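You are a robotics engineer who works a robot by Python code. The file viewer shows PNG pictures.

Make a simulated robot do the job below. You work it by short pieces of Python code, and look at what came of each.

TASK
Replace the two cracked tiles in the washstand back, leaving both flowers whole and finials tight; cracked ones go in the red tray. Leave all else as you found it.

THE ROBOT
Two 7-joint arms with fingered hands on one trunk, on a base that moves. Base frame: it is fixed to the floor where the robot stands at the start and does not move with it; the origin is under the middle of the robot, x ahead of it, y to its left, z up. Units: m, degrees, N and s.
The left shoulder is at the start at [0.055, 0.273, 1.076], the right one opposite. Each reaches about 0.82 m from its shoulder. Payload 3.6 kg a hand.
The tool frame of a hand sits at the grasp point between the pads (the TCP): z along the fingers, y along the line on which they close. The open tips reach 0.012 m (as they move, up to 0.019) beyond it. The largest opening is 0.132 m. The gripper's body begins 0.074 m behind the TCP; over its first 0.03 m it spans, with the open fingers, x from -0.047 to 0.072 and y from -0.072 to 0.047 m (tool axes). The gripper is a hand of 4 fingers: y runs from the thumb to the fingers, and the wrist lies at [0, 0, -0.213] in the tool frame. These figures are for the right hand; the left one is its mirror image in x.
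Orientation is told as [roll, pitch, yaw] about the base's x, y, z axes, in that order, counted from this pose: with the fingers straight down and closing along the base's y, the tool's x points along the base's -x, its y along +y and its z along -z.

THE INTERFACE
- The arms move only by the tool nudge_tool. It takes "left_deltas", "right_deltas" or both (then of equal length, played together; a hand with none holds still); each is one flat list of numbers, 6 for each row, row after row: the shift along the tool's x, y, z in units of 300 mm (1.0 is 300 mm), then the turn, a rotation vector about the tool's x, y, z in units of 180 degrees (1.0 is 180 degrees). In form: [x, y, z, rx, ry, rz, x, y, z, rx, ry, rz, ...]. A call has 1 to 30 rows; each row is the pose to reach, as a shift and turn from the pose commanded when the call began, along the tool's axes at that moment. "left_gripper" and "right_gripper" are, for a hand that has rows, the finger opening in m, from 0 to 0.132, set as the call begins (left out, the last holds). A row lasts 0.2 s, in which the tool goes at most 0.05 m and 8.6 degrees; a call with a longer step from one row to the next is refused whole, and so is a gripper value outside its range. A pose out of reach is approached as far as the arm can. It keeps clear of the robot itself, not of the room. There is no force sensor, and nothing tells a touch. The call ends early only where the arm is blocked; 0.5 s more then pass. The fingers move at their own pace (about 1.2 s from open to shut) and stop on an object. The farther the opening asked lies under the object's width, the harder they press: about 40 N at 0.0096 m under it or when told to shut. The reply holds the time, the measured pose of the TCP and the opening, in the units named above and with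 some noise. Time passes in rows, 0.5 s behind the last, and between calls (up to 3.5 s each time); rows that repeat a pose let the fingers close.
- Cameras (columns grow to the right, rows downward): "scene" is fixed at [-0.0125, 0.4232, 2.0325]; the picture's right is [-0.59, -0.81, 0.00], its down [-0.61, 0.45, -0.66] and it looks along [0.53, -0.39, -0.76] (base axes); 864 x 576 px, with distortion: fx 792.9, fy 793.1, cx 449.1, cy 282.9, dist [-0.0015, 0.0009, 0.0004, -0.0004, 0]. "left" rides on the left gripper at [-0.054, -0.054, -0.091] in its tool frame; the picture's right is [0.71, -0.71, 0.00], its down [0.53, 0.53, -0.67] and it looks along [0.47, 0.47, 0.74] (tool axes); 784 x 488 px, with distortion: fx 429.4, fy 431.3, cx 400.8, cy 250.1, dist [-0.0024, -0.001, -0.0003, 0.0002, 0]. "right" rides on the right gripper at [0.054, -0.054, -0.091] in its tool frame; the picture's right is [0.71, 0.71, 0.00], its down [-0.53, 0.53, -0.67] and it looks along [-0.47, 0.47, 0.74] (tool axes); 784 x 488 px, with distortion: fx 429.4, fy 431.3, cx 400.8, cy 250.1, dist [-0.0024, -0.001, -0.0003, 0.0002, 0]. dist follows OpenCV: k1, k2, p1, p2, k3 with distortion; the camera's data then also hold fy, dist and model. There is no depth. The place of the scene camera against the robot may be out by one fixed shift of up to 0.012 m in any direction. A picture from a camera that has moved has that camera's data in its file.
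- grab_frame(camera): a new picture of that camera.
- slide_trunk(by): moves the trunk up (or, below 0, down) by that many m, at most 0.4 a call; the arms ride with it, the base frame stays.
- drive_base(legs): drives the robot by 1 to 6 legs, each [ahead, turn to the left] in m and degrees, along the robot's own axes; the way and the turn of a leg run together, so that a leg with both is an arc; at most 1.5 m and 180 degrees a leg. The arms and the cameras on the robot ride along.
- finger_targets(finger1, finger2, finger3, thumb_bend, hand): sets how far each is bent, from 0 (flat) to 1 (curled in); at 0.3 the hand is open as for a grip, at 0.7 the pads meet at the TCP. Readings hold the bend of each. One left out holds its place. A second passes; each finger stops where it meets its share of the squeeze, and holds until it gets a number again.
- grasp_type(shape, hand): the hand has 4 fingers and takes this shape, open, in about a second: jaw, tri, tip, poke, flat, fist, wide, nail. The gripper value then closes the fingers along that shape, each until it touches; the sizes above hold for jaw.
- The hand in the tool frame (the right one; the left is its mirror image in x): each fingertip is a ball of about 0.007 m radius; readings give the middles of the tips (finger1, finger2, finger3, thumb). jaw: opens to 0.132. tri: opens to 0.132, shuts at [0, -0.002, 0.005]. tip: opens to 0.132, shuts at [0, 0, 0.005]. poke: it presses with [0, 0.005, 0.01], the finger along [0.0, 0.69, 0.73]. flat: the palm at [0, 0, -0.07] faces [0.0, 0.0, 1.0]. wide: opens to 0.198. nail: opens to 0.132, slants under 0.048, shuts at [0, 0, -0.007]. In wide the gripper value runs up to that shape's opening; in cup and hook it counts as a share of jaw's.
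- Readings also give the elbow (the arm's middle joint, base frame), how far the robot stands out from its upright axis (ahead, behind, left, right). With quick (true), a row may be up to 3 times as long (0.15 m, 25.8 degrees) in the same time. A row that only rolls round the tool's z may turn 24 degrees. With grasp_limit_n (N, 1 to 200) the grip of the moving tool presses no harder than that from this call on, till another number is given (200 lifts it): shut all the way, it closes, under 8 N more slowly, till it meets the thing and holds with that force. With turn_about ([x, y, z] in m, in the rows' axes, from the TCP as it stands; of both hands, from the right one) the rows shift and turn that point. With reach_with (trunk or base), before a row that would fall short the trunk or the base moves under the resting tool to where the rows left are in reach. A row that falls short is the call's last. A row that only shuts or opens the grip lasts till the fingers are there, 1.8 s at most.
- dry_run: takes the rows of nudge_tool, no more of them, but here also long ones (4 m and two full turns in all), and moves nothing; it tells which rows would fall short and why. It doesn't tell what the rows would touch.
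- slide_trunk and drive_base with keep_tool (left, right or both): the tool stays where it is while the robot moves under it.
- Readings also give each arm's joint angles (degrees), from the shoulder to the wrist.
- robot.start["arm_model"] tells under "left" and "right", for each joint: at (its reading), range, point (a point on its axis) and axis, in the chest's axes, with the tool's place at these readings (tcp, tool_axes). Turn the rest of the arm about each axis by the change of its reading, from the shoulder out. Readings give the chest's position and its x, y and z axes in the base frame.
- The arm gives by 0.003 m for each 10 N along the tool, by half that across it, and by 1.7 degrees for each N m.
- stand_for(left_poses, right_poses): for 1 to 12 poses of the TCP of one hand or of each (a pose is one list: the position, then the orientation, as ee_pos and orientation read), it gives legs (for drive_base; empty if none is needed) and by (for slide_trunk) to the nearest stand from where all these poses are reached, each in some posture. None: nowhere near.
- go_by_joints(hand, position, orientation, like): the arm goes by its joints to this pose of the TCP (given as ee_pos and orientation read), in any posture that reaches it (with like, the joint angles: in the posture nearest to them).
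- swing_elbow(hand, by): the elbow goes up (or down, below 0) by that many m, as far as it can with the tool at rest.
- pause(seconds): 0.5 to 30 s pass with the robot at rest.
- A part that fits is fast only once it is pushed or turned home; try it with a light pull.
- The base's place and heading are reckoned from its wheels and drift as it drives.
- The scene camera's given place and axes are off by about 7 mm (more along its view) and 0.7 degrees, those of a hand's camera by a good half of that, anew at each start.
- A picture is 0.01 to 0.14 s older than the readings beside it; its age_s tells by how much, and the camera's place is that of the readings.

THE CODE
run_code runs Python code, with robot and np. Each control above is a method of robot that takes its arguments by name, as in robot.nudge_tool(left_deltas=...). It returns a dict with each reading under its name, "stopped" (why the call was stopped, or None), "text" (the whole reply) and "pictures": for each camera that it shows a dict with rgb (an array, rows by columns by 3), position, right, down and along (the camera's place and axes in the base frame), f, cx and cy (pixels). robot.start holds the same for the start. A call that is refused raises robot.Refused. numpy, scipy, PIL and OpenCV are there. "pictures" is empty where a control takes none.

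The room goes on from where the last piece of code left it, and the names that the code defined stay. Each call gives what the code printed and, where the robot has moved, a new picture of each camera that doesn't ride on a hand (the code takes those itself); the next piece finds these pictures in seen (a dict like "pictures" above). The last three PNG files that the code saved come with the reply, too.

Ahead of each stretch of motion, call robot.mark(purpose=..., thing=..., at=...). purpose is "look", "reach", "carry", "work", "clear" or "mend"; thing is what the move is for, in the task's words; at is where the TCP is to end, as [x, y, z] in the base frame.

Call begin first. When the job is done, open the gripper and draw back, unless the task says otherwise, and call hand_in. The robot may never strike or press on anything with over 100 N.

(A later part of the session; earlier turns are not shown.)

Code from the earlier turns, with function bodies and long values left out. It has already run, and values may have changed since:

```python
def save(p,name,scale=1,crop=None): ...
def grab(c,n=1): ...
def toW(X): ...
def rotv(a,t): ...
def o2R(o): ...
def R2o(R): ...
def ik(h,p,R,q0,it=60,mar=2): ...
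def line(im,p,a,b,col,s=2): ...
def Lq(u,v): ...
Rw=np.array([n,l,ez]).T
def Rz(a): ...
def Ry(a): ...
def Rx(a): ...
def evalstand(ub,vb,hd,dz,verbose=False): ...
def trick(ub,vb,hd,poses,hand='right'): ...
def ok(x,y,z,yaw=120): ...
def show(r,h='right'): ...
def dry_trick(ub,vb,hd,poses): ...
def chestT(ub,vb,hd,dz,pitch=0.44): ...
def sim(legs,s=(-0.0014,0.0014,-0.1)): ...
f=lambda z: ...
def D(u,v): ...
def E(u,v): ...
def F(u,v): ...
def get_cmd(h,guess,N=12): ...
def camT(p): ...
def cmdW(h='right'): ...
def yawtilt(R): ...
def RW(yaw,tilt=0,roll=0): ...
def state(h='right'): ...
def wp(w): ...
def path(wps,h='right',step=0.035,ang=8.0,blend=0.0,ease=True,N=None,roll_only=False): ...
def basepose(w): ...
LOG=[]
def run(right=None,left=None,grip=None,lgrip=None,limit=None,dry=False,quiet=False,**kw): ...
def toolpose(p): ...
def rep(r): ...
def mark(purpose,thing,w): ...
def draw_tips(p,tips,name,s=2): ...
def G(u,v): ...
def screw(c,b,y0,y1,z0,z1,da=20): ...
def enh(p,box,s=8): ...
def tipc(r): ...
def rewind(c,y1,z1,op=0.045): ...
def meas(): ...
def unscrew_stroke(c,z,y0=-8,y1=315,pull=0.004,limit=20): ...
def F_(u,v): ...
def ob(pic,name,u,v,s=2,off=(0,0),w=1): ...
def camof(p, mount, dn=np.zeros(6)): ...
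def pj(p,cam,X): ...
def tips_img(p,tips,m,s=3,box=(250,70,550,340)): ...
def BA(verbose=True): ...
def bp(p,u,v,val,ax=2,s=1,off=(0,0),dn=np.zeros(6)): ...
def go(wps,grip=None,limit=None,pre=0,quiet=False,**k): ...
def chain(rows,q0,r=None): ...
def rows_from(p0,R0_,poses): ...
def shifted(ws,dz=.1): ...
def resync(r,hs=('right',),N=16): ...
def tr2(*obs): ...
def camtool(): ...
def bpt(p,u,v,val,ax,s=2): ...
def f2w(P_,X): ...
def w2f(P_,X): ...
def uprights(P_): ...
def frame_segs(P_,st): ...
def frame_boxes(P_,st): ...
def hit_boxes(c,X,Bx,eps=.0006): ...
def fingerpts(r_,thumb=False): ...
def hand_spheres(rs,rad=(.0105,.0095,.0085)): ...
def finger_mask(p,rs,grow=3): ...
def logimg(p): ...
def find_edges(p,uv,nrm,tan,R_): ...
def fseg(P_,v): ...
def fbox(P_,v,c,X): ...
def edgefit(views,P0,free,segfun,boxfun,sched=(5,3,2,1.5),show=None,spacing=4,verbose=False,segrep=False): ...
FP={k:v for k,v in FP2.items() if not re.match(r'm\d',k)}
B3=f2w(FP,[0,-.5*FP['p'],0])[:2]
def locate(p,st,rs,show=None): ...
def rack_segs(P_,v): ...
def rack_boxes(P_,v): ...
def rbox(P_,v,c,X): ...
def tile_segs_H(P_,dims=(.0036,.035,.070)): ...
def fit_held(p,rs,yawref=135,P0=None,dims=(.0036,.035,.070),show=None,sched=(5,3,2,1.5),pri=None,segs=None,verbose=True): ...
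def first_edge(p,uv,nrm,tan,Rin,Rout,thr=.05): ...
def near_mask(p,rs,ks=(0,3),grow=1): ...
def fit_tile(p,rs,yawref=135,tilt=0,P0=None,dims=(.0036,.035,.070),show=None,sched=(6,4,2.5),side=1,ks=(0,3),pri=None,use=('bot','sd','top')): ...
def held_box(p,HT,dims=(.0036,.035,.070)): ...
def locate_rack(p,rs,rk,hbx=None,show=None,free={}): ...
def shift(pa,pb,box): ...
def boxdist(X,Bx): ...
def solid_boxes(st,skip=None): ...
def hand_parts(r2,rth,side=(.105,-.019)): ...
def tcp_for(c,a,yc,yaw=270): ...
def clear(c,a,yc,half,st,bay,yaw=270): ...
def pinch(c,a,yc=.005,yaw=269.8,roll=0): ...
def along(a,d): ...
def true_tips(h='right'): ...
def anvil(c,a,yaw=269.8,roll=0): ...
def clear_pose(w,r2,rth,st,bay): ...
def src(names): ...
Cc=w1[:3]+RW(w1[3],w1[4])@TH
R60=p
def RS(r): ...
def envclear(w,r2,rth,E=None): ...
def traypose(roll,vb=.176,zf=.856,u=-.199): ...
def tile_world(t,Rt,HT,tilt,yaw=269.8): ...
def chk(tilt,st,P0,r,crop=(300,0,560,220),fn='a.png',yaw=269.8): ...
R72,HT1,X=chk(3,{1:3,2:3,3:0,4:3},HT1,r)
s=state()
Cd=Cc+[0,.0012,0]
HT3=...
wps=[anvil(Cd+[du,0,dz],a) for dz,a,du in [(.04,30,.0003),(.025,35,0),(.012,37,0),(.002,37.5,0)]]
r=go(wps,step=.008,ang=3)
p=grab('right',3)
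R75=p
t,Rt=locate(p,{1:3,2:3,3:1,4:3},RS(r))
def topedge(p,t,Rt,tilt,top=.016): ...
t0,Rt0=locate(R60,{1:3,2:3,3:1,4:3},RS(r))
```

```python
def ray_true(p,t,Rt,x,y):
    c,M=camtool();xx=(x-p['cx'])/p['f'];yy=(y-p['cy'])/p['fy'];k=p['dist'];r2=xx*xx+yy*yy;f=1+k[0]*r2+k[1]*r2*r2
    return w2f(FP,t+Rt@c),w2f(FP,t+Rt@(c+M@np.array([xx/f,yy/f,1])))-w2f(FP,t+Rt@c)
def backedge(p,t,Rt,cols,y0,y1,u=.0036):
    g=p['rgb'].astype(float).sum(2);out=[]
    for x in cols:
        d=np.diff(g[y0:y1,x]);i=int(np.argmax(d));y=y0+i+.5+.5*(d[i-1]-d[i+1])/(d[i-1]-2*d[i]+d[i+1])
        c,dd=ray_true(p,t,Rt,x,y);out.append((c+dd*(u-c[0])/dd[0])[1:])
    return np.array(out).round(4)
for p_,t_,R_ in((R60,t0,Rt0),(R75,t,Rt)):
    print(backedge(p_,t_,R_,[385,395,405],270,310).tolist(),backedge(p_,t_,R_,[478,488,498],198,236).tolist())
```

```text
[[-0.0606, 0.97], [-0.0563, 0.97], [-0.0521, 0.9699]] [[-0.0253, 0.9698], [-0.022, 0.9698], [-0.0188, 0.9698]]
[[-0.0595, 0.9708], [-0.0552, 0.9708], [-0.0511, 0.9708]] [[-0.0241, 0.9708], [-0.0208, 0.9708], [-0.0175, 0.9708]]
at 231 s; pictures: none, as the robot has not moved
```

```python
s=state()
SL=np.array([-.143,-.162])
w_a=s+np.r_[along(37.5,.04),0,0,0]
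w_b=wp((-.095,-.065,1.0,255,24,0))
w_c=wp((SL[0],SL[1],.915,190.2,0,0))
rows=path([w_a,w_b,(-.135,-.14,.965,210,6,0),w_c],blend=[.015,.03,.03],step=.025)
run(rows,dry=True);print(chain(rows,LOG[-1]['right_joint angles']).round(0)[::2]);print(np.array(rows).round(3))
```

```text
14 every row is in reach
[[  49.   81.  -91.  115. -164.   47.  -78.    0.]
 [  50.   88.  -91.  124. -156.   48.  -77.    0.]
 [  51.   94.  -92.  126. -142.   44.  -76.    0.]
 [  50.   96.  -93.  123. -130.   41.  -72.    0.]
 [  49.   97.  -94.  118. -118.   39.  -70.    0.]
 [  48.   96.  -95.  113. -108.   38.  -66.    0.]
 [  45.   91.  -96.  104. -100.   37.  -60.    0.]]
[[ -0.018  -0.035   0.973 269.8    37.5    -0.   ]
 [ -0.035  -0.036   0.991 269.16   36.916  -0.   ]
 [ -0.057  -0.046   0.997 264.463  32.632  -0.   ]
 [ -0.078  -0.057   0.998 258.699  27.668  -0.   ]
 [ -0.093  -0.07    0.996 251.938  23.466  -0.   ]
 [ -0.104  -0.082   0.992 244.769  19.998  -0.   ]
 [ -0.111  -0.094   0.986 237.404  16.962   0.   ]
 [ -0.117  -0.107   0.981 230.007  14.003   0.   ]
 [ -0.124  -0.119   0.975 222.609  11.05    0.   ]
 [ -0.13   -0.131   0.967 215.175   8.185   0.   ]
 [ -0.135  -0.142   0.956 207.684   5.476   0.   ]
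 [ -0.139  -0.151   0.94  200.111   3.003   0.   ]
 [ -0.142  -0.159   0.921 192.487   0.693   0.   ]
 [ -0.143  -0.162   0.915 190.2     0.      0.   ]]
at 231 s; pictures: scene
```

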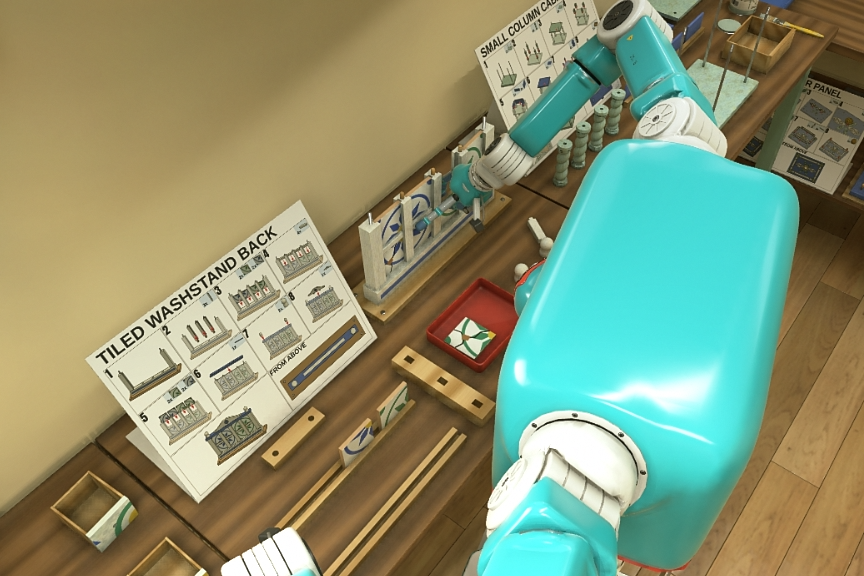

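```python
mark('clear','green spare tile',w_b)
r=robot.finger_targets(finger2=0.58,thumb_bend=.66,hand='right');LOG.append(r)
r=run(rows[:4],quiet=True)
p=grab('right',3);save(p,'b.png',1.2);R76=p
mark('reach','slip of bay 3',(SL[0],SL[1],.866))
r=run(rows[4:],grip=.062)
p=grab('right',4);save(p,'a.png',1.5);R77=p
```

```text
t=235.7 cmd [ -0.143  -0.162   0.915 190.2    -0.      0.   ] 
   err mm [ 0.4  -1.75 -1.87] deg [0.02 0.34 0.1 ] open 0.0622 q [43.6, 90.8, -94.2, 102.9, -98.8, 37.2, -59.5]
   tips [[0.0367, 0.0009, 0.0052], [0.0004, 0.0365, 0.0053], [-0.0369, 0.0, 0.0042], [-0.0004, -0.0368, 0.005]] [0.51, 0.52, 0.51, 0.51]
at 236 s; pictures: scene, b.png, a.png
```

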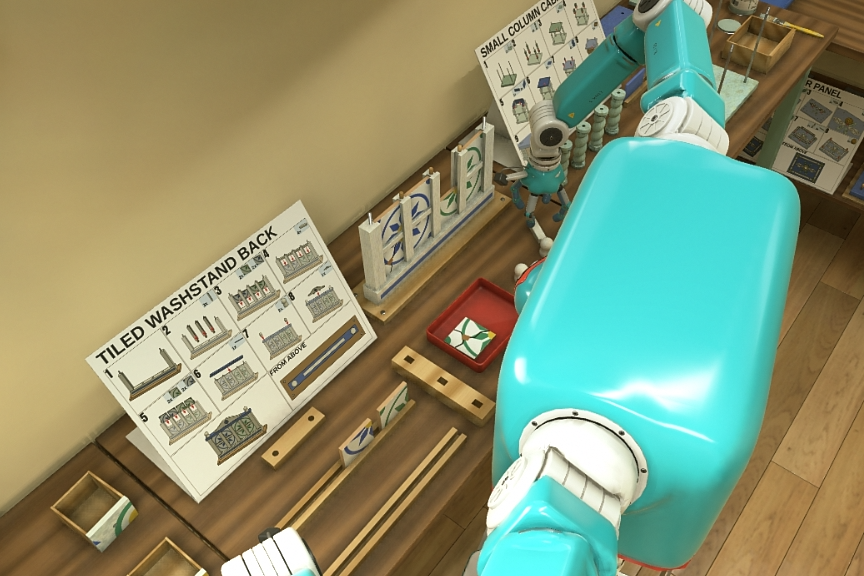

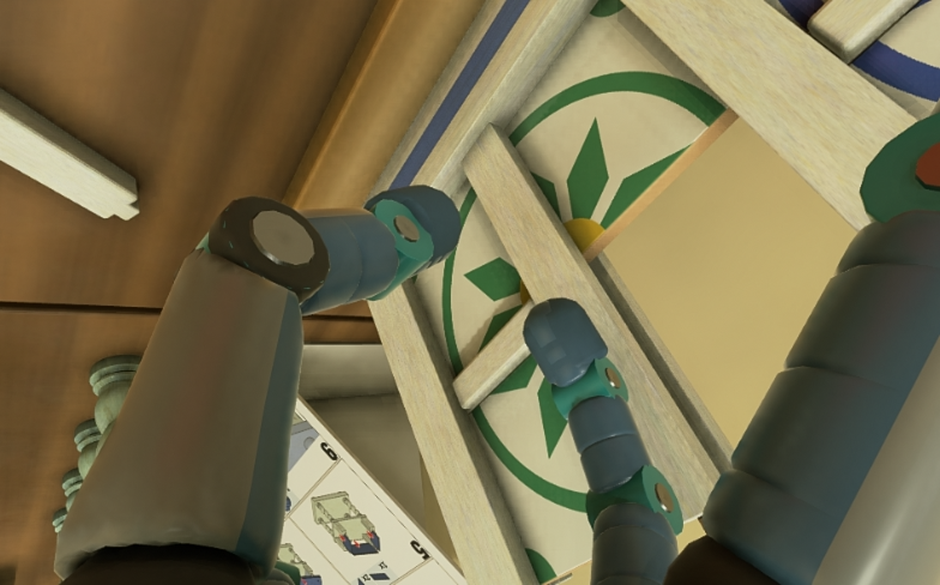

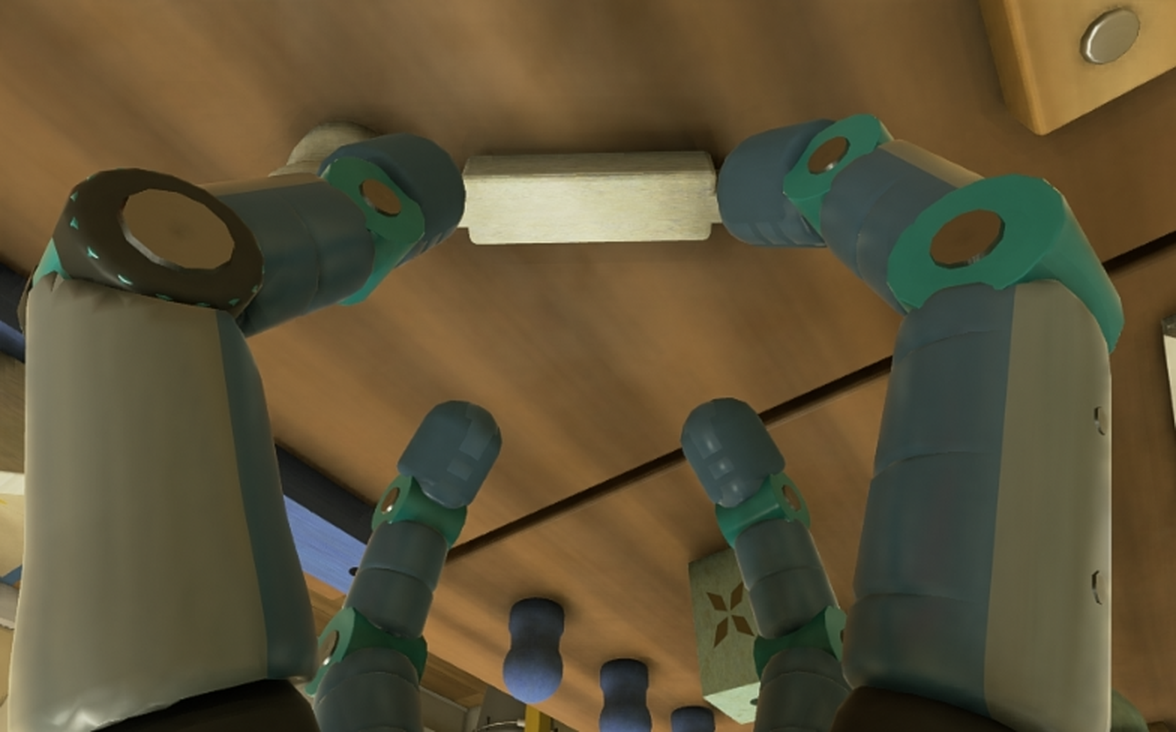

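```python
p=R77;save(p,'a.png',5,(285,85,505,180))
Q=np.array([bp(p,*q_,.8635,s=1.5) for q_ in [(465,174),(716,171),(712,239),(470,244)]]);print(Q.round(4),Q.mean(0),[np.linalg.norm(Q[i]-Q[(i+1)%4]) for i in range(4)])
ax=(Q[1]-Q[0])+(Q[2]-Q[3]);print(np.degrees(np.arctan2(ax[1],ax[0])))
print(bp(p,470,156,.851,s=1.5),bp(p,710,152,.851,s=1.5), toW(toolpose(p)[0]))
ps=grab('scene',4);save(ps,'b.png',8,(490,120,590,240))
```

```text
[[-0.1608 -0.1392  0.8635]
 [-0.1141 -0.1707  0.8635]
 [-0.123  -0.1853  0.8635]
 [-0.1719 -0.1531  0.8635]] [-0.1425 -0.1621  0.8635] [np.float64(0.056256969564873666), np.float64(0.017149433285301583), np.float64(0.058627316105999416), np.float64(0.017811556756681453)]
-33.706215393212915
[-0.1622 -0.1397  0.851 ] [-0.1144 -0.1716  0.851 ] [-0.1426 -0.1638  0.9131]
at 236 s; pictures: a.png, b.png
```

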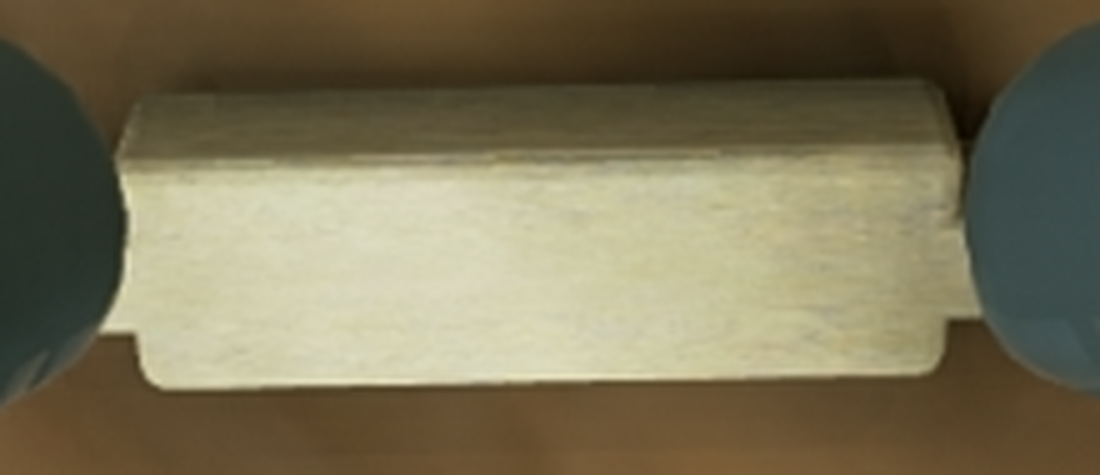

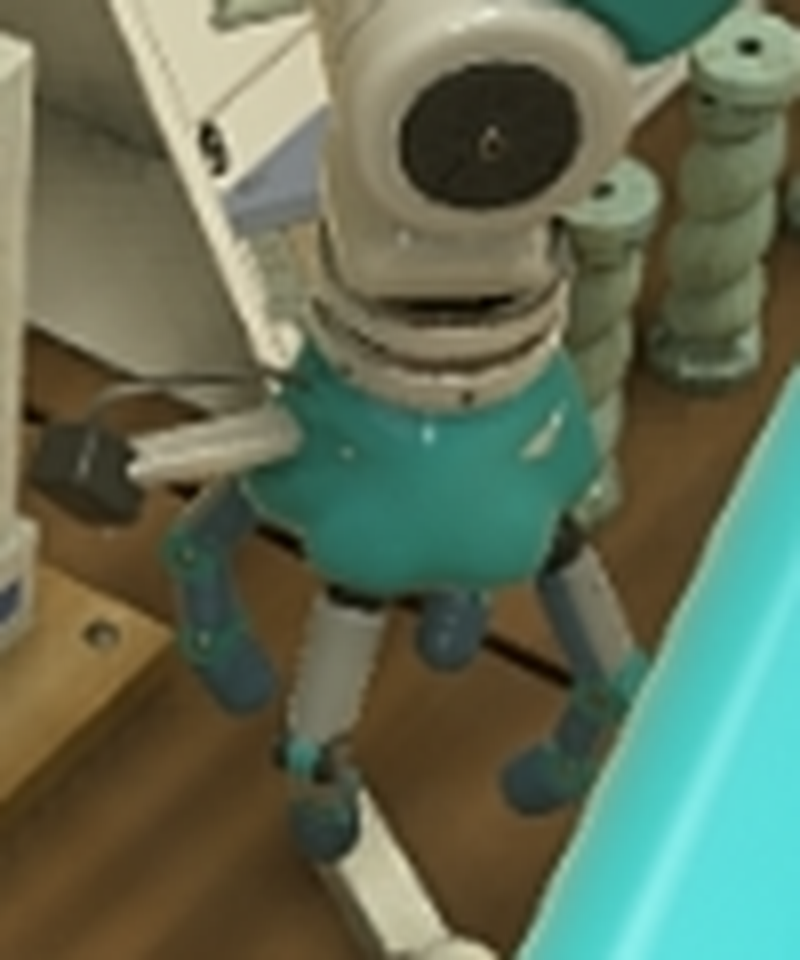

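```python
wS=wp((-.1429,-.1609,.8665,191.3,0,0))
r=go([wS+[0,0,.012,0,0,0],wS],grip=.054,step=.016)
r=run([state()],grip=0,limit=20)
p=grab('right',3);save(p,'a.png',1.5);R78=p
```

```text
t=237.0 cmd [ -0.1429  -0.1609   0.8665 191.3     -0.       0.    ] 
   err mm [-0.65 -0.37 -0.87] deg [-0.17  0.05  0.12] open 0.0533 q [39.7, 83.5, -94.8, 95.2, -100.5, 33.3, -60.0]
   tips [[0.0324, -0.0003, 0.0052], [0.0008, 0.0322, 0.0052], [-0.0326, 0.0003, 0.0051], [-0.0002, -0.0347, 0.0049]] [0.54, 0.54, 0.54, 0.53]
t=238.5 cmd [ -0.1429  -0.1609   0.8665 191.3     -0.       0.    ] 
   err mm [-0.48 -0.58 -0.51] deg [-0.21  0.1   0.12] open 0.0269 q [39.8, 83.6, -94.8, 95.2, -100.5, 33.3, -59.9]
   tips [[0.0178, -0.0001, 0.0042], [-0.0007, 0.0162, 0.0051], [-0.0177, 0.0003, 0.0043], [-0.0002, -0.0179, 0.0037]] [0.63, 0.64, 0.64, 0.62]
at 239 s; pictures: scene, a.png
```

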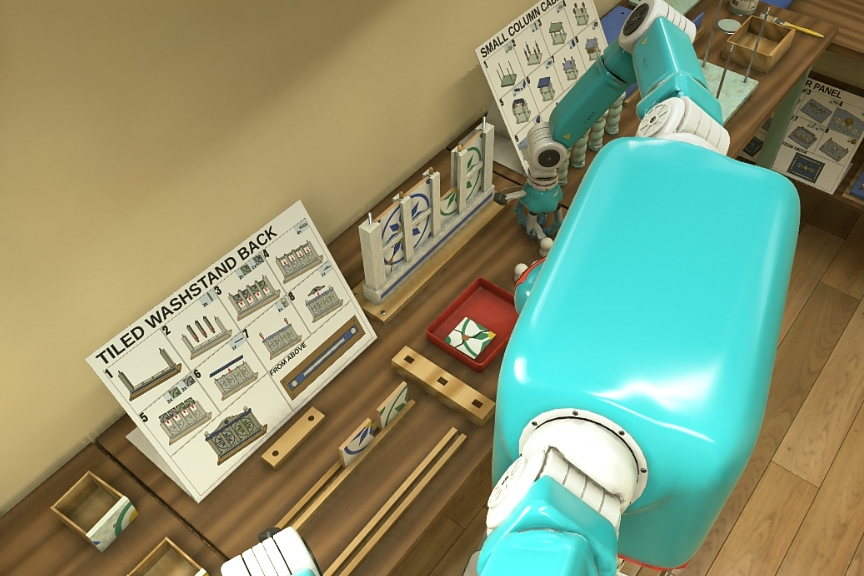

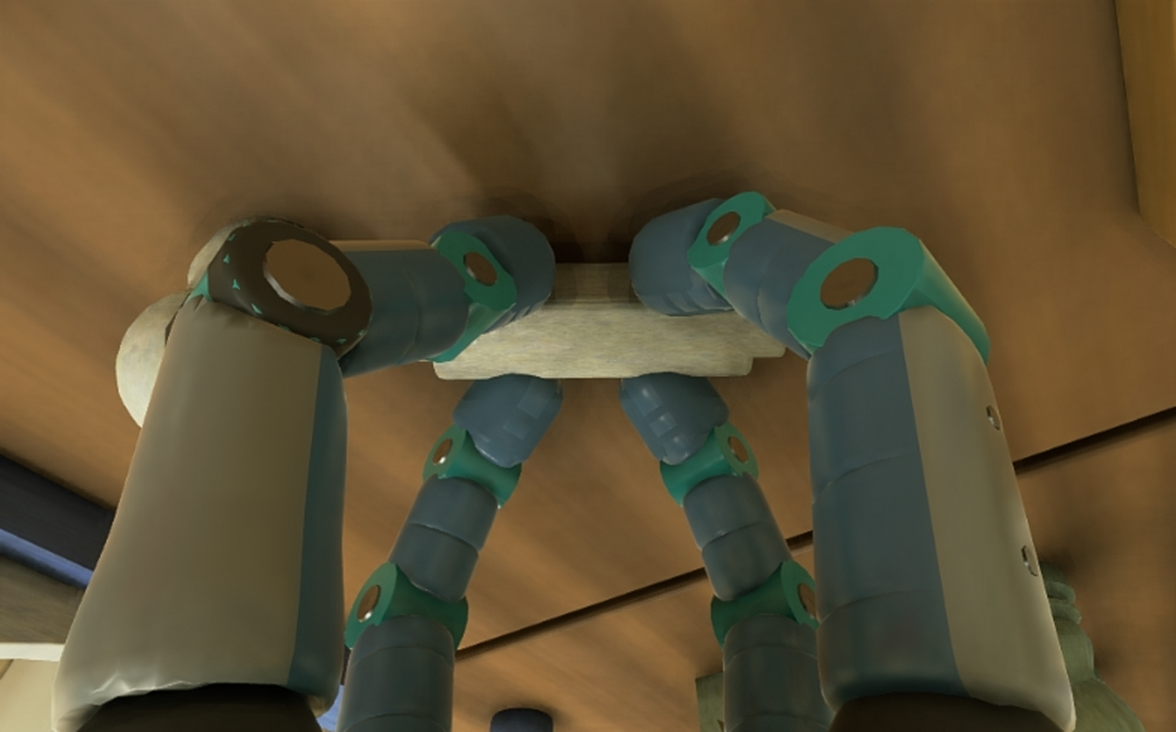

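```python
p=R78;save(p,'a.png',5,(260,130,560,330))
t,Rt=toolpose(p);t=toW(t);Rt=Rw.T@Rt
ax_=np.array([np.cos(np.radians(56.3)),np.sin(np.radians(56.3)),0])
for nm_,(x,y,z) in dict(fartop=(592,378,.8635),neartop=(592,302,.8635),nearbot=(592,263,.851)).items():
    X=bp(p,x,y,z,s=1.5);print(nm_,X.round(4),round((X-t)@ax_,4))
for T_ in r['right_fingertips']: X=t+Rt@np.array(T_);print(X.round(4),round((X-t)@ax_,4))
last=None
for r_ in LOG:
    if r_.get('right_shape')=='jaw' and r_['right_opening']<.04:
        k_=(r_['right_opening'],str(r_['right_fingertips']))
        if k_!=last: print(r_['time_s'],r_['right_opening'],r_['right_fingertips'])
        last=k_
```

```text
fartop [-0.1485 -0.1689  0.8635] -0.009
neartop [-0.1387 -0.1545  0.8635] 0.0085
nearbot [-0.1388 -0.1545  0.851 ] 0.0084
[-0.1259 -0.158   0.8618] 0.0126
[-0.1409 -0.1775  0.8609] -0.012
[-0.1607 -0.1652  0.8617] -0.0127
[-0.147  -0.1439  0.8623] 0.0126
16.2 0.0201 [[0.0136, 0.0002, 0.0038], [-0.0002, 0.0199, 0.005], [-0.0157, 0.0, 0.0044], [-0.0001, -0.0113, 0.0031]]
18.9 0.0207 [[0.0136, 0.0, 0.0036], [-0.0002, 0.0189, 0.0037], [-0.0157, 0.0, 0.0044], [-0.0001, -0.0104, 0.0026]]
22.0 0.0197 [[0.0136, 0.0, 0.0036], [-0.0002, 0.0189, 0.0037], [-0.0157, 0.0, 0.0044], [-0.0005, -0.0105, 0.0033]]
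29.2 0.024 [[0.0169, 0.0004, 0.0029], [-0.0004, 0.0158, 0.0048], [-0.017, -0.0002, 0.0044], [-0.0001, -0.0172, 0.0046]]
32.9 0.024 [[0.0169, 0.0004, 0.0029], [-0.0004, 0.0158, 0.0048], [-0.0158, 0.0001, 0.0036], [-0.0001, -0.0172, 0.0046]]
39.7 0.02 [[0.0159, -0.0004, 0.0046], [-0.0005, 0.0181, 0.0054], [-0.0172, -0.0003, 0.0049], [-0.0003, -0.0141, 0.0049]]
43.4 0.0204 [[0.0161, 0.0004, 0.0037], [0.0002, 0.0177, 0.0055], [-0.0172, -0.0003, 0.0049], [-0.0003, -0.0141, 0.0049]]
49.5 0.0201 [[0.0165, 0.0, 0.0051], [-0.0002, 0.0178, 0.0052], [-0.0176, 0.0008, 0.0052], [0.0, -0.0156, 0.0051]]
53.2 0.0204 [[0.0165, 0.0, 0.0051], [0.0004, 0.0169, 0.0041], [-0.0159, 0.0001, 0.0051], [0.0, -0.0156, 0.0051]]
59.6 0.0219 [[0.018, -0.0008, 0.0043], [-0.0006, 0.017, 0.0046], [-0.0157, 0.0, 0.0048], [0.0004, -0.0168, 0.0048]]
63.3 0.0222 [[0.0169, -0.0001, 0.0048], [-0.0001, 0.0159, 0.0041], [-0.0157, 0.0, 0.0048], [0.0006, -0.017, 0.0034]]
64.8 0.0221 [[0.0169, -0.0001, 0.0048], [-0.0001, 0.0159, 0.0041], [-0.0157, 0.0, 0.0048], [0.0006, -0.017, 0.0034]]
69.9 0.0221 [[0.0169, -0.0001, 0.0048], [0.0, 0.0157, 0.0037], [-0.015, -0.0004, 0.0053], [-0.0002, -0.0171, 0.004]]
71.4 0.0219 [[0.0169, -0.0001, 0.0048], [-0.0005, 0.0158, 0.0053], [-0.015, -0.0004, 0.0053], [0.0, -0.0154, 0.0049]]
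80.8 0.0231 [[0.0163, 0.0006, 0.0044], [-0.0001, 0.0169, 0.0037], [-0.0156, 0.0, 0.005], [-0.0003, -0.0148, 0.0043]]
83.1 0.0231 [[0.0163, 0.0006, 0.0044], [-0.0001, 0.0169, 0.0037], [-0.0156, 0.0, 0.005], [0.0, -0.0153, 0.0028]]
84.9 0.023 [[0.0163, 0.0006, 0.0044], [-0.0001, 0.0169, 0.0037], [-0.0156, 0.0, 0.005], [-0.0002, -0.0143, 0.0041]]
91.3 0.0222 [[0.0173, -0.0004, 0.0052], [-0.0003, 0.0177, 0.0048], [-0.016, -0.0007, 0.0048], [0.0006, -0.0161, 0.0042]]
95.0 0.0223 [[0.0173, -0.0004, 0.0052], [-0.0003, 0.0177, 0.0048], [-0.016, -0.0007, 0.0048], [0.0006, -0.0161, 0.0042]]
101.9 0.0211 [[0.0174, 0.0, 0.0053], [-0.0003, 0.0169, 0.005], [-0.0169, 0.0001, 0.0051], [0.0008, -0.0162, 0.0047]]
111.8 0.0229 [[0.0169, 0.0001, 0.0052], [-0.0001, 0.0172, 0.0049], [-0.0173, -0.0003, 0.0039], [-0.0002, -0.0161, 0.0046]]
115.5 0.0219 [[0.0169, 0.0001, 0.0052], [0.0002, 0.017, 0.0045], [-0.0173, -0.0003, 0.0039], [-0.0002, -0.0161, 0.0046]]
121.7 0.0209 [[0.0171, 0.0001, 0.0064], [0.0001, 0.0171, 0.005], [-0.0177, 0.0002, 0.005], [-0.0003, -0.0176, 0.0048]]
125.4 0.0209 [[0.0161, 0.0, 0.0047], [0.0001, 0.0171, 0.005], [-0.0168, -0.0002, 0.004], [0.0001, -0.0159, 0.0052]]
126.5 0.0205 [[0.0161, 0.0, 0.0047], [0.0001, 0.0171, 0.005], [-0.0165, 0.0004, 0.0054], [0.0001, -0.0159, 0.0052]]
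132.1 0.0206 [[0.0161, 0.0, 0.0047], [0.0001, 0.0171, 0.005], [-0.0165, 0.0004, 0.0054], [0.0001, -0.0159, 0.0052]]
157.7 0.0358 [[0.0243, -0.0001, 0.0056], [0.0007, 0.0251, 0.0054], [-0.0239, 0.0001, 0.0047], [-0.0005, -0.0251, 0.0054]]
160.4 0.0112 [[0.0117, 0.0005, 0.005], [-0.0005, 0.012, 0.0047], [-0.0118, 0.0002, 0.0057], [0.0, -0.0117, 0.0054]]
162.7 0.0112 [[0.011, 0.0, 0.0041], [0.0001, 0.0108, 0.005], [-0.0109, 0.0002, 0.0053], [0.0, -0.0111, 0.0052]]
166.8 0.0112 [[0.0106, 0.0003, 0.0048], [0.0, 0.0114, 0.004], [-0.0109, 0.0002, 0.0053], [-0.0001, -0.0106, 0.0042]]
169.6 0.0112 [[0.0106, 0.0003, 0.0048], [0.0007, 0.0108, 0.0048], [-0.0109, 0.0002, 0.0053], [-0.0001, -0.0106, 0.0042]]
170.7 0.0374 [[0.0242, 0.0001, 0.0056], [0.0003, 0.024, 0.0053], [-0.0237, -0.0001, 0.0052], [0.0002, -0.0247, 0.0057]]
175.2 0.0379 [[0.0249, 0.0004, 0.0061], [0.0002, 0.0258, 0.0048], [-0.0249, 0.0001, 0.0043], [0.0002, -0.0247, 0.0057]]
at 239 s; pictures: a.png
```

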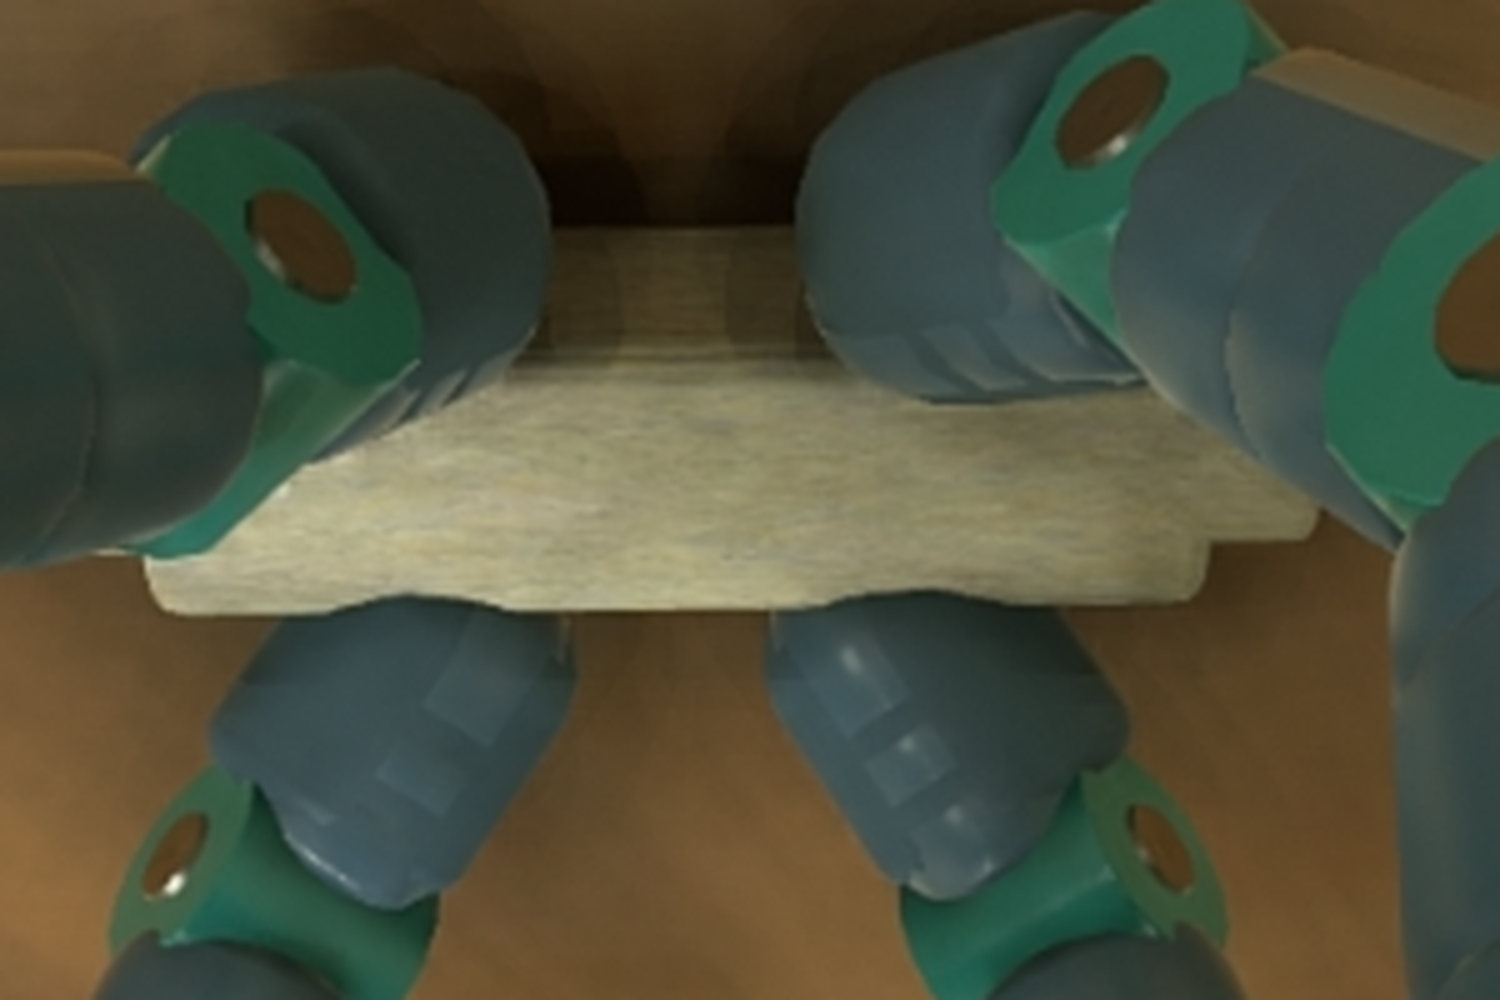

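```python
mark('carry','slip of bay 3',(B3[0],B3[1],1.0))
r=go([state()+[0,0,.022,0,0,0]],step=.008)
p=grab('right',3);save(p,'a.png',5,(260,130,560,330));R79=p
print(shift(R78,R79,(385,243,405,262)),shift(R78,R79,(385,168,405,185)))
```

```text
t=239.8 cmd [ -0.1429  -0.1609   0.8885 191.3     -0.       0.    ] 
   err mm [-0.71 -1.3  -0.84] deg [-0.22  0.1   0.15] open 0.0272 q [41.0, 86.9, -94.0, 98.9, -100.1, 35.2, -59.9]
   tips [[0.0178, -0.0001, 0.0042], [-0.0007, 0.0162, 0.0051], [-0.0177, 0.0003, 0.0043], [-0.0002, -0.0179, 0.0037]] [0.63, 0.64, 0.64, 0.62]
0.35981083 1.8470922
at 240 s; pictures: scene, a.png
```

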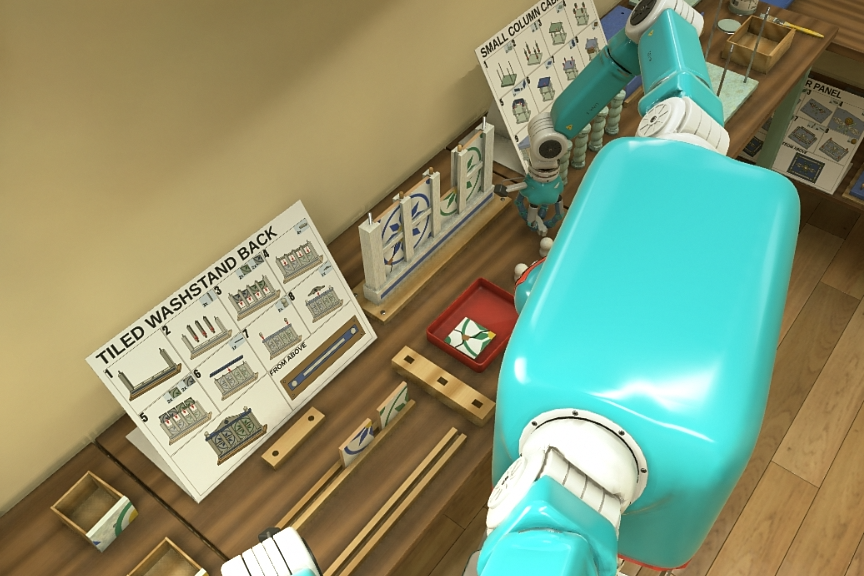

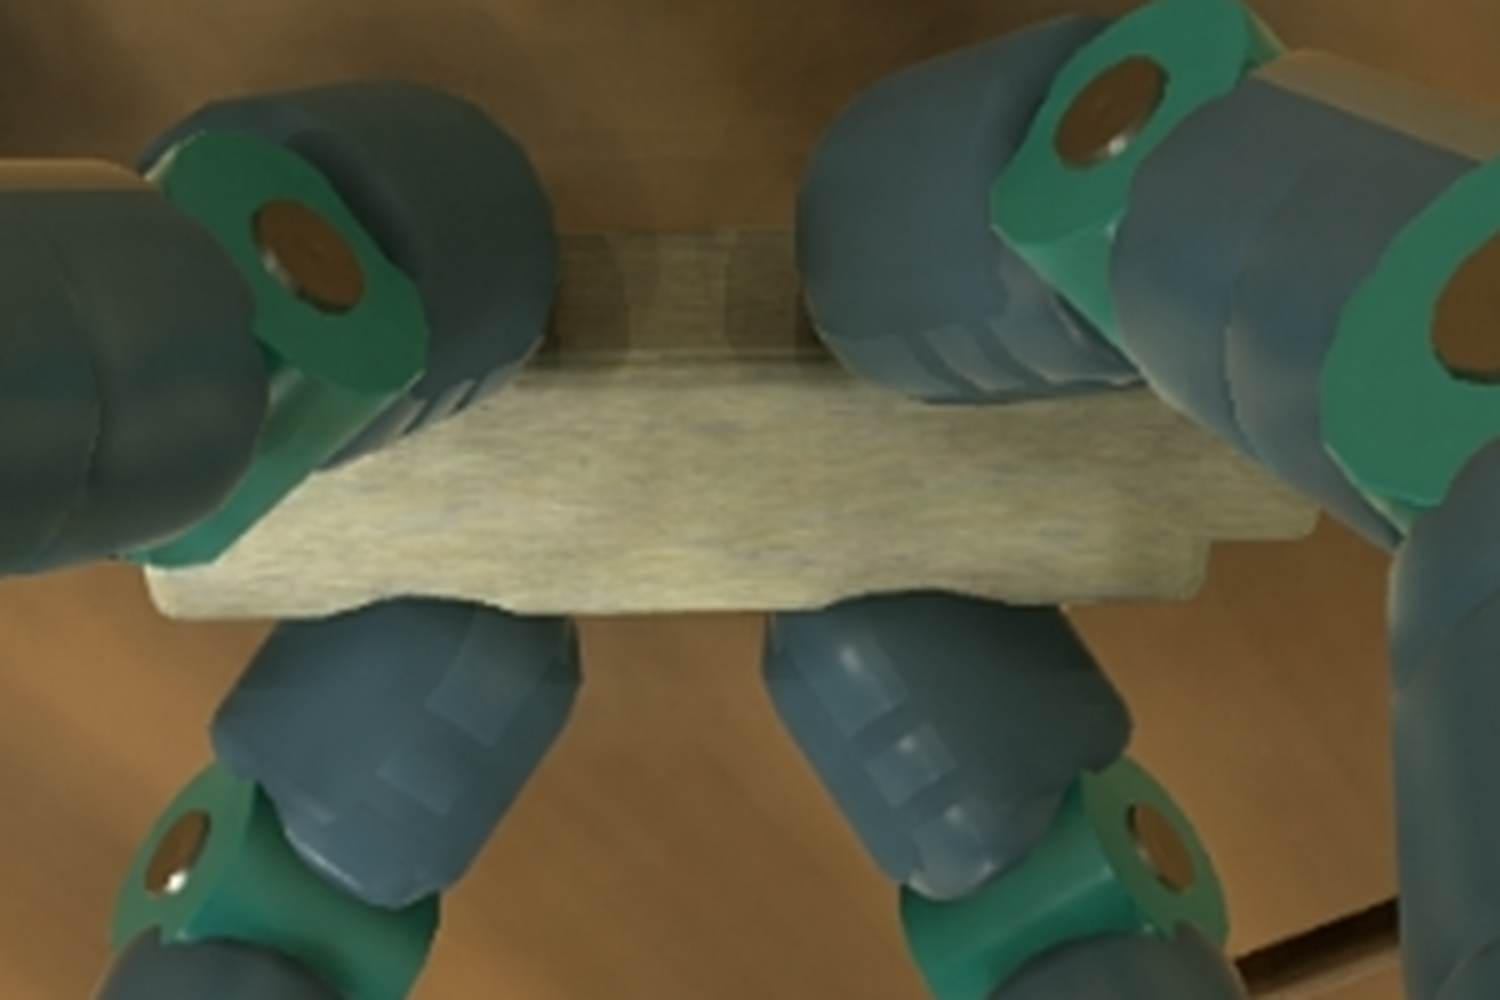

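```python
wps=[(-.143,-.15,1.0,178,0,0),(-.10,-.085,1.11,148,0,0),(B3[0]-.0005,B3[1]+.0007,1.112,134.8,0,0),(B3[0]-.0005,B3[1]+.0007,1.088,134.8,0,0)]
r=go(wps,blend=[.05,.04,.012],step=.03)
p=grab('right',4);save(p,'a.png',1.5);R80=p
t,Rt=locate(p,{1:3,2:3,3:1,4:3},RS(r))
```

```text
t=243.1 cmd [ -0.0032  -0.0346   1.088  134.8     -0.       0.    ] 
   err mm [-0.22 -1.37 -1.39] deg [ 0.01  0.06 -0.27] open 0.0268 q [67.1, 81.1, -79.2, 95.8, -85.9, 72.7, -1.7]
   tips [[0.0178, -0.0001, 0.0042], [-0.0007, 0.0162, 0.0051], [-0.0177, 0.0003, 0.0043], [-0.0002, -0.0179, 0.0037]] [0.63, 0.64, 0.64, 0.62]
true tcp [-0.0036 -0.0361  1.0869] frame [-0.0008 -0.0423  1.0869] yaw 134.79 tilt -0.04 roll -0.22 true-cmd mm [-0.31 -1.43 -1.09]
at 243 s; pictures: scene, a.png
```

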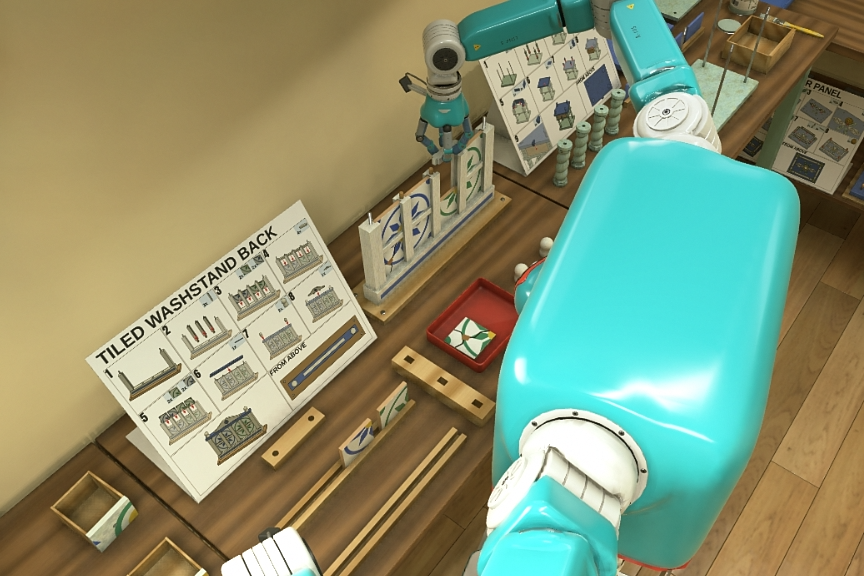

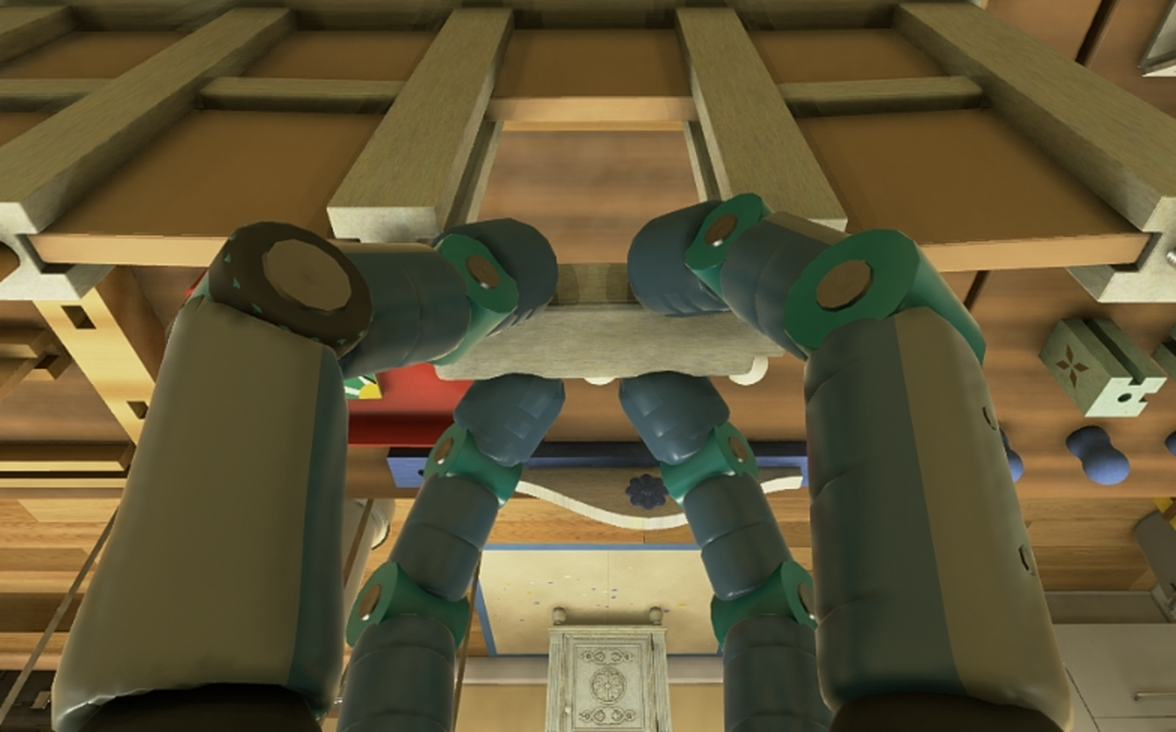

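```python
save(R80,'a.png',5,(260,130,560,330))
def hand_bp(p,x,y,dz,yaw=134.8,tilt=0):
    Rh=RW(yaw,tilt);c,M=camtool();xx=(x-p['cx'])/p['f'];yy=(y-p['cy'])/p['fy'];k=p['dist'];r2=xx*xx+yy*yy;f=1+k[0]*r2+k[1]*r2*r2
    c=Rh@c;d=Rh@M@np.array([xx/f,yy/f,1]);return c+d*(dz-c[2])/d[2]
def sub(p,x,y,axis,w=4,band=2):
    g=logimg(p);x=int(round(x));y=int(round(y))
    a=g[y-w:y+w+1,x-band:x+band+1].mean(1) if axis==0 else g[y-band:y+band+1,x-w:x+w+1].mean(0)
    d=np.linalg.norm(np.diff(a,axis=0),axis=1);i=int(np.clip(np.argmax(d),1,len(d)-2));o=i+.5-w+.5*(d[i-1]-d[i+1])/(d[i-1]-2*d[i]+d[i+1])
    return (x,y+o) if axis==0 else (x+o,y)
for p_ in (R78,R79,R80):
    pts=dict(farL=sub(p_,302,253,0),farM=sub(p_,394,252,0),farR=sub(p_,488,250,0),endL=sub(p_,290,246,1,band=1),endR=sub(p_,501,243,1,band=1),tongR=sub(p_,523,232,1,band=1),tongfar=sub(p_,511,238,0))
    print({k:(hand_bp(p_,*q_,-.0025)[:2]*1e3).round(2).tolist() for k,q_ in pts.items()},(hand_bp(p_,*sub(p_,394,175.5,0),-.0151)*1e3).round(2))
```

```text
{'farL': [-9.45, 26.47], 'farM': [-9.07, 0.23], 'farR': [-8.52, -26.42], 'endL': [-6.99, 29.66], 'endR': [-5.88, -29.65], 'tongR': [-1.9, -35.11], 'tongfar': [-3.94, -32.15]} [  8.13   0.19 -15.1 ]
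{'farL': [-9.77, 26.52], 'farM': [-9.16, 0.23], 'farR': [-8.0, -26.35], 'endL': [-6.99, 29.79], 'endR': [-5.88, -29.61], 'tongR': [-1.9, -35.14], 'tongfar': [-3.87, -32.14]} [  7.71   0.19 -15.1 ]
{'farL': [-9.74, 26.51], 'farM': [-13.08, 0.28], 'farR': [-10.53, -26.69], 'endL': [-6.99, 29.61], 'endR': [-5.88, -29.79], 'tongR': [-1.9, -34.91], 'tongfar': [-4.77, -32.29]} [  8.32   0.18 -15.1 ]
at 243 s; pictures: a.png
```

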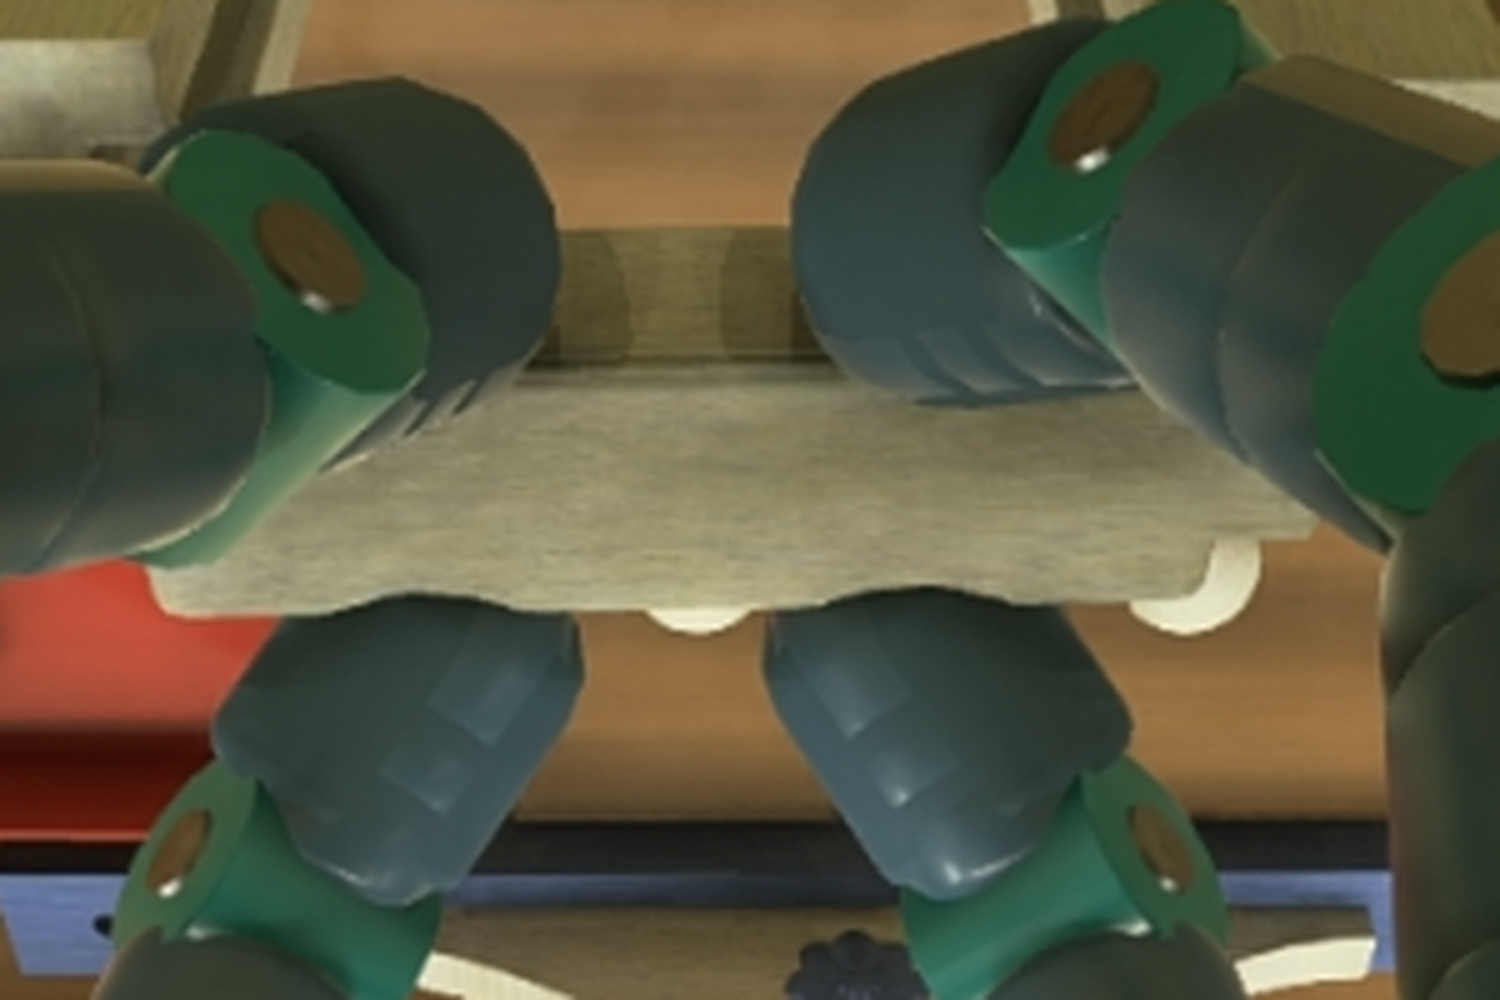

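```python
w=wp((-.0019,-.0340,1.0758,133.2,0,0))
r=run(path([w],step=.007)+[w])
p=grab('right',4);save(p,'a.png',5,(260,130,560,330));R81=p
t,Rt=locate(p,{1:3,2:3,3:1,4:3},RS(r))
```

```text
t=244.4 cmd [ -0.0019  -0.034    1.0758 133.2     -0.       0.    ] 
   err mm [-0.71 -0.15 -1.85] deg [ 0.13 -0.05 -0.24] open 0.0268 q [66.1, 79.9, -79.5, 94.7, -86.6, 71.5, -0.4]
   tips [[0.0178, -0.0001, 0.0042], [-0.0007, 0.0162, 0.0051], [-0.0177, 0.0003, 0.0043], [-0.0002, -0.0179, 0.0037]] [0.63, 0.64, 0.64, 0.62]
true tcp [-0.0017 -0.0352  1.0739] frame [ 0.0011 -0.0414  1.0739] yaw 133.33 tilt -0.06 roll -0.18 true-cmd mm [ 0.22 -1.16 -1.9 ]
at 244 s; pictures: scene, a.png
```

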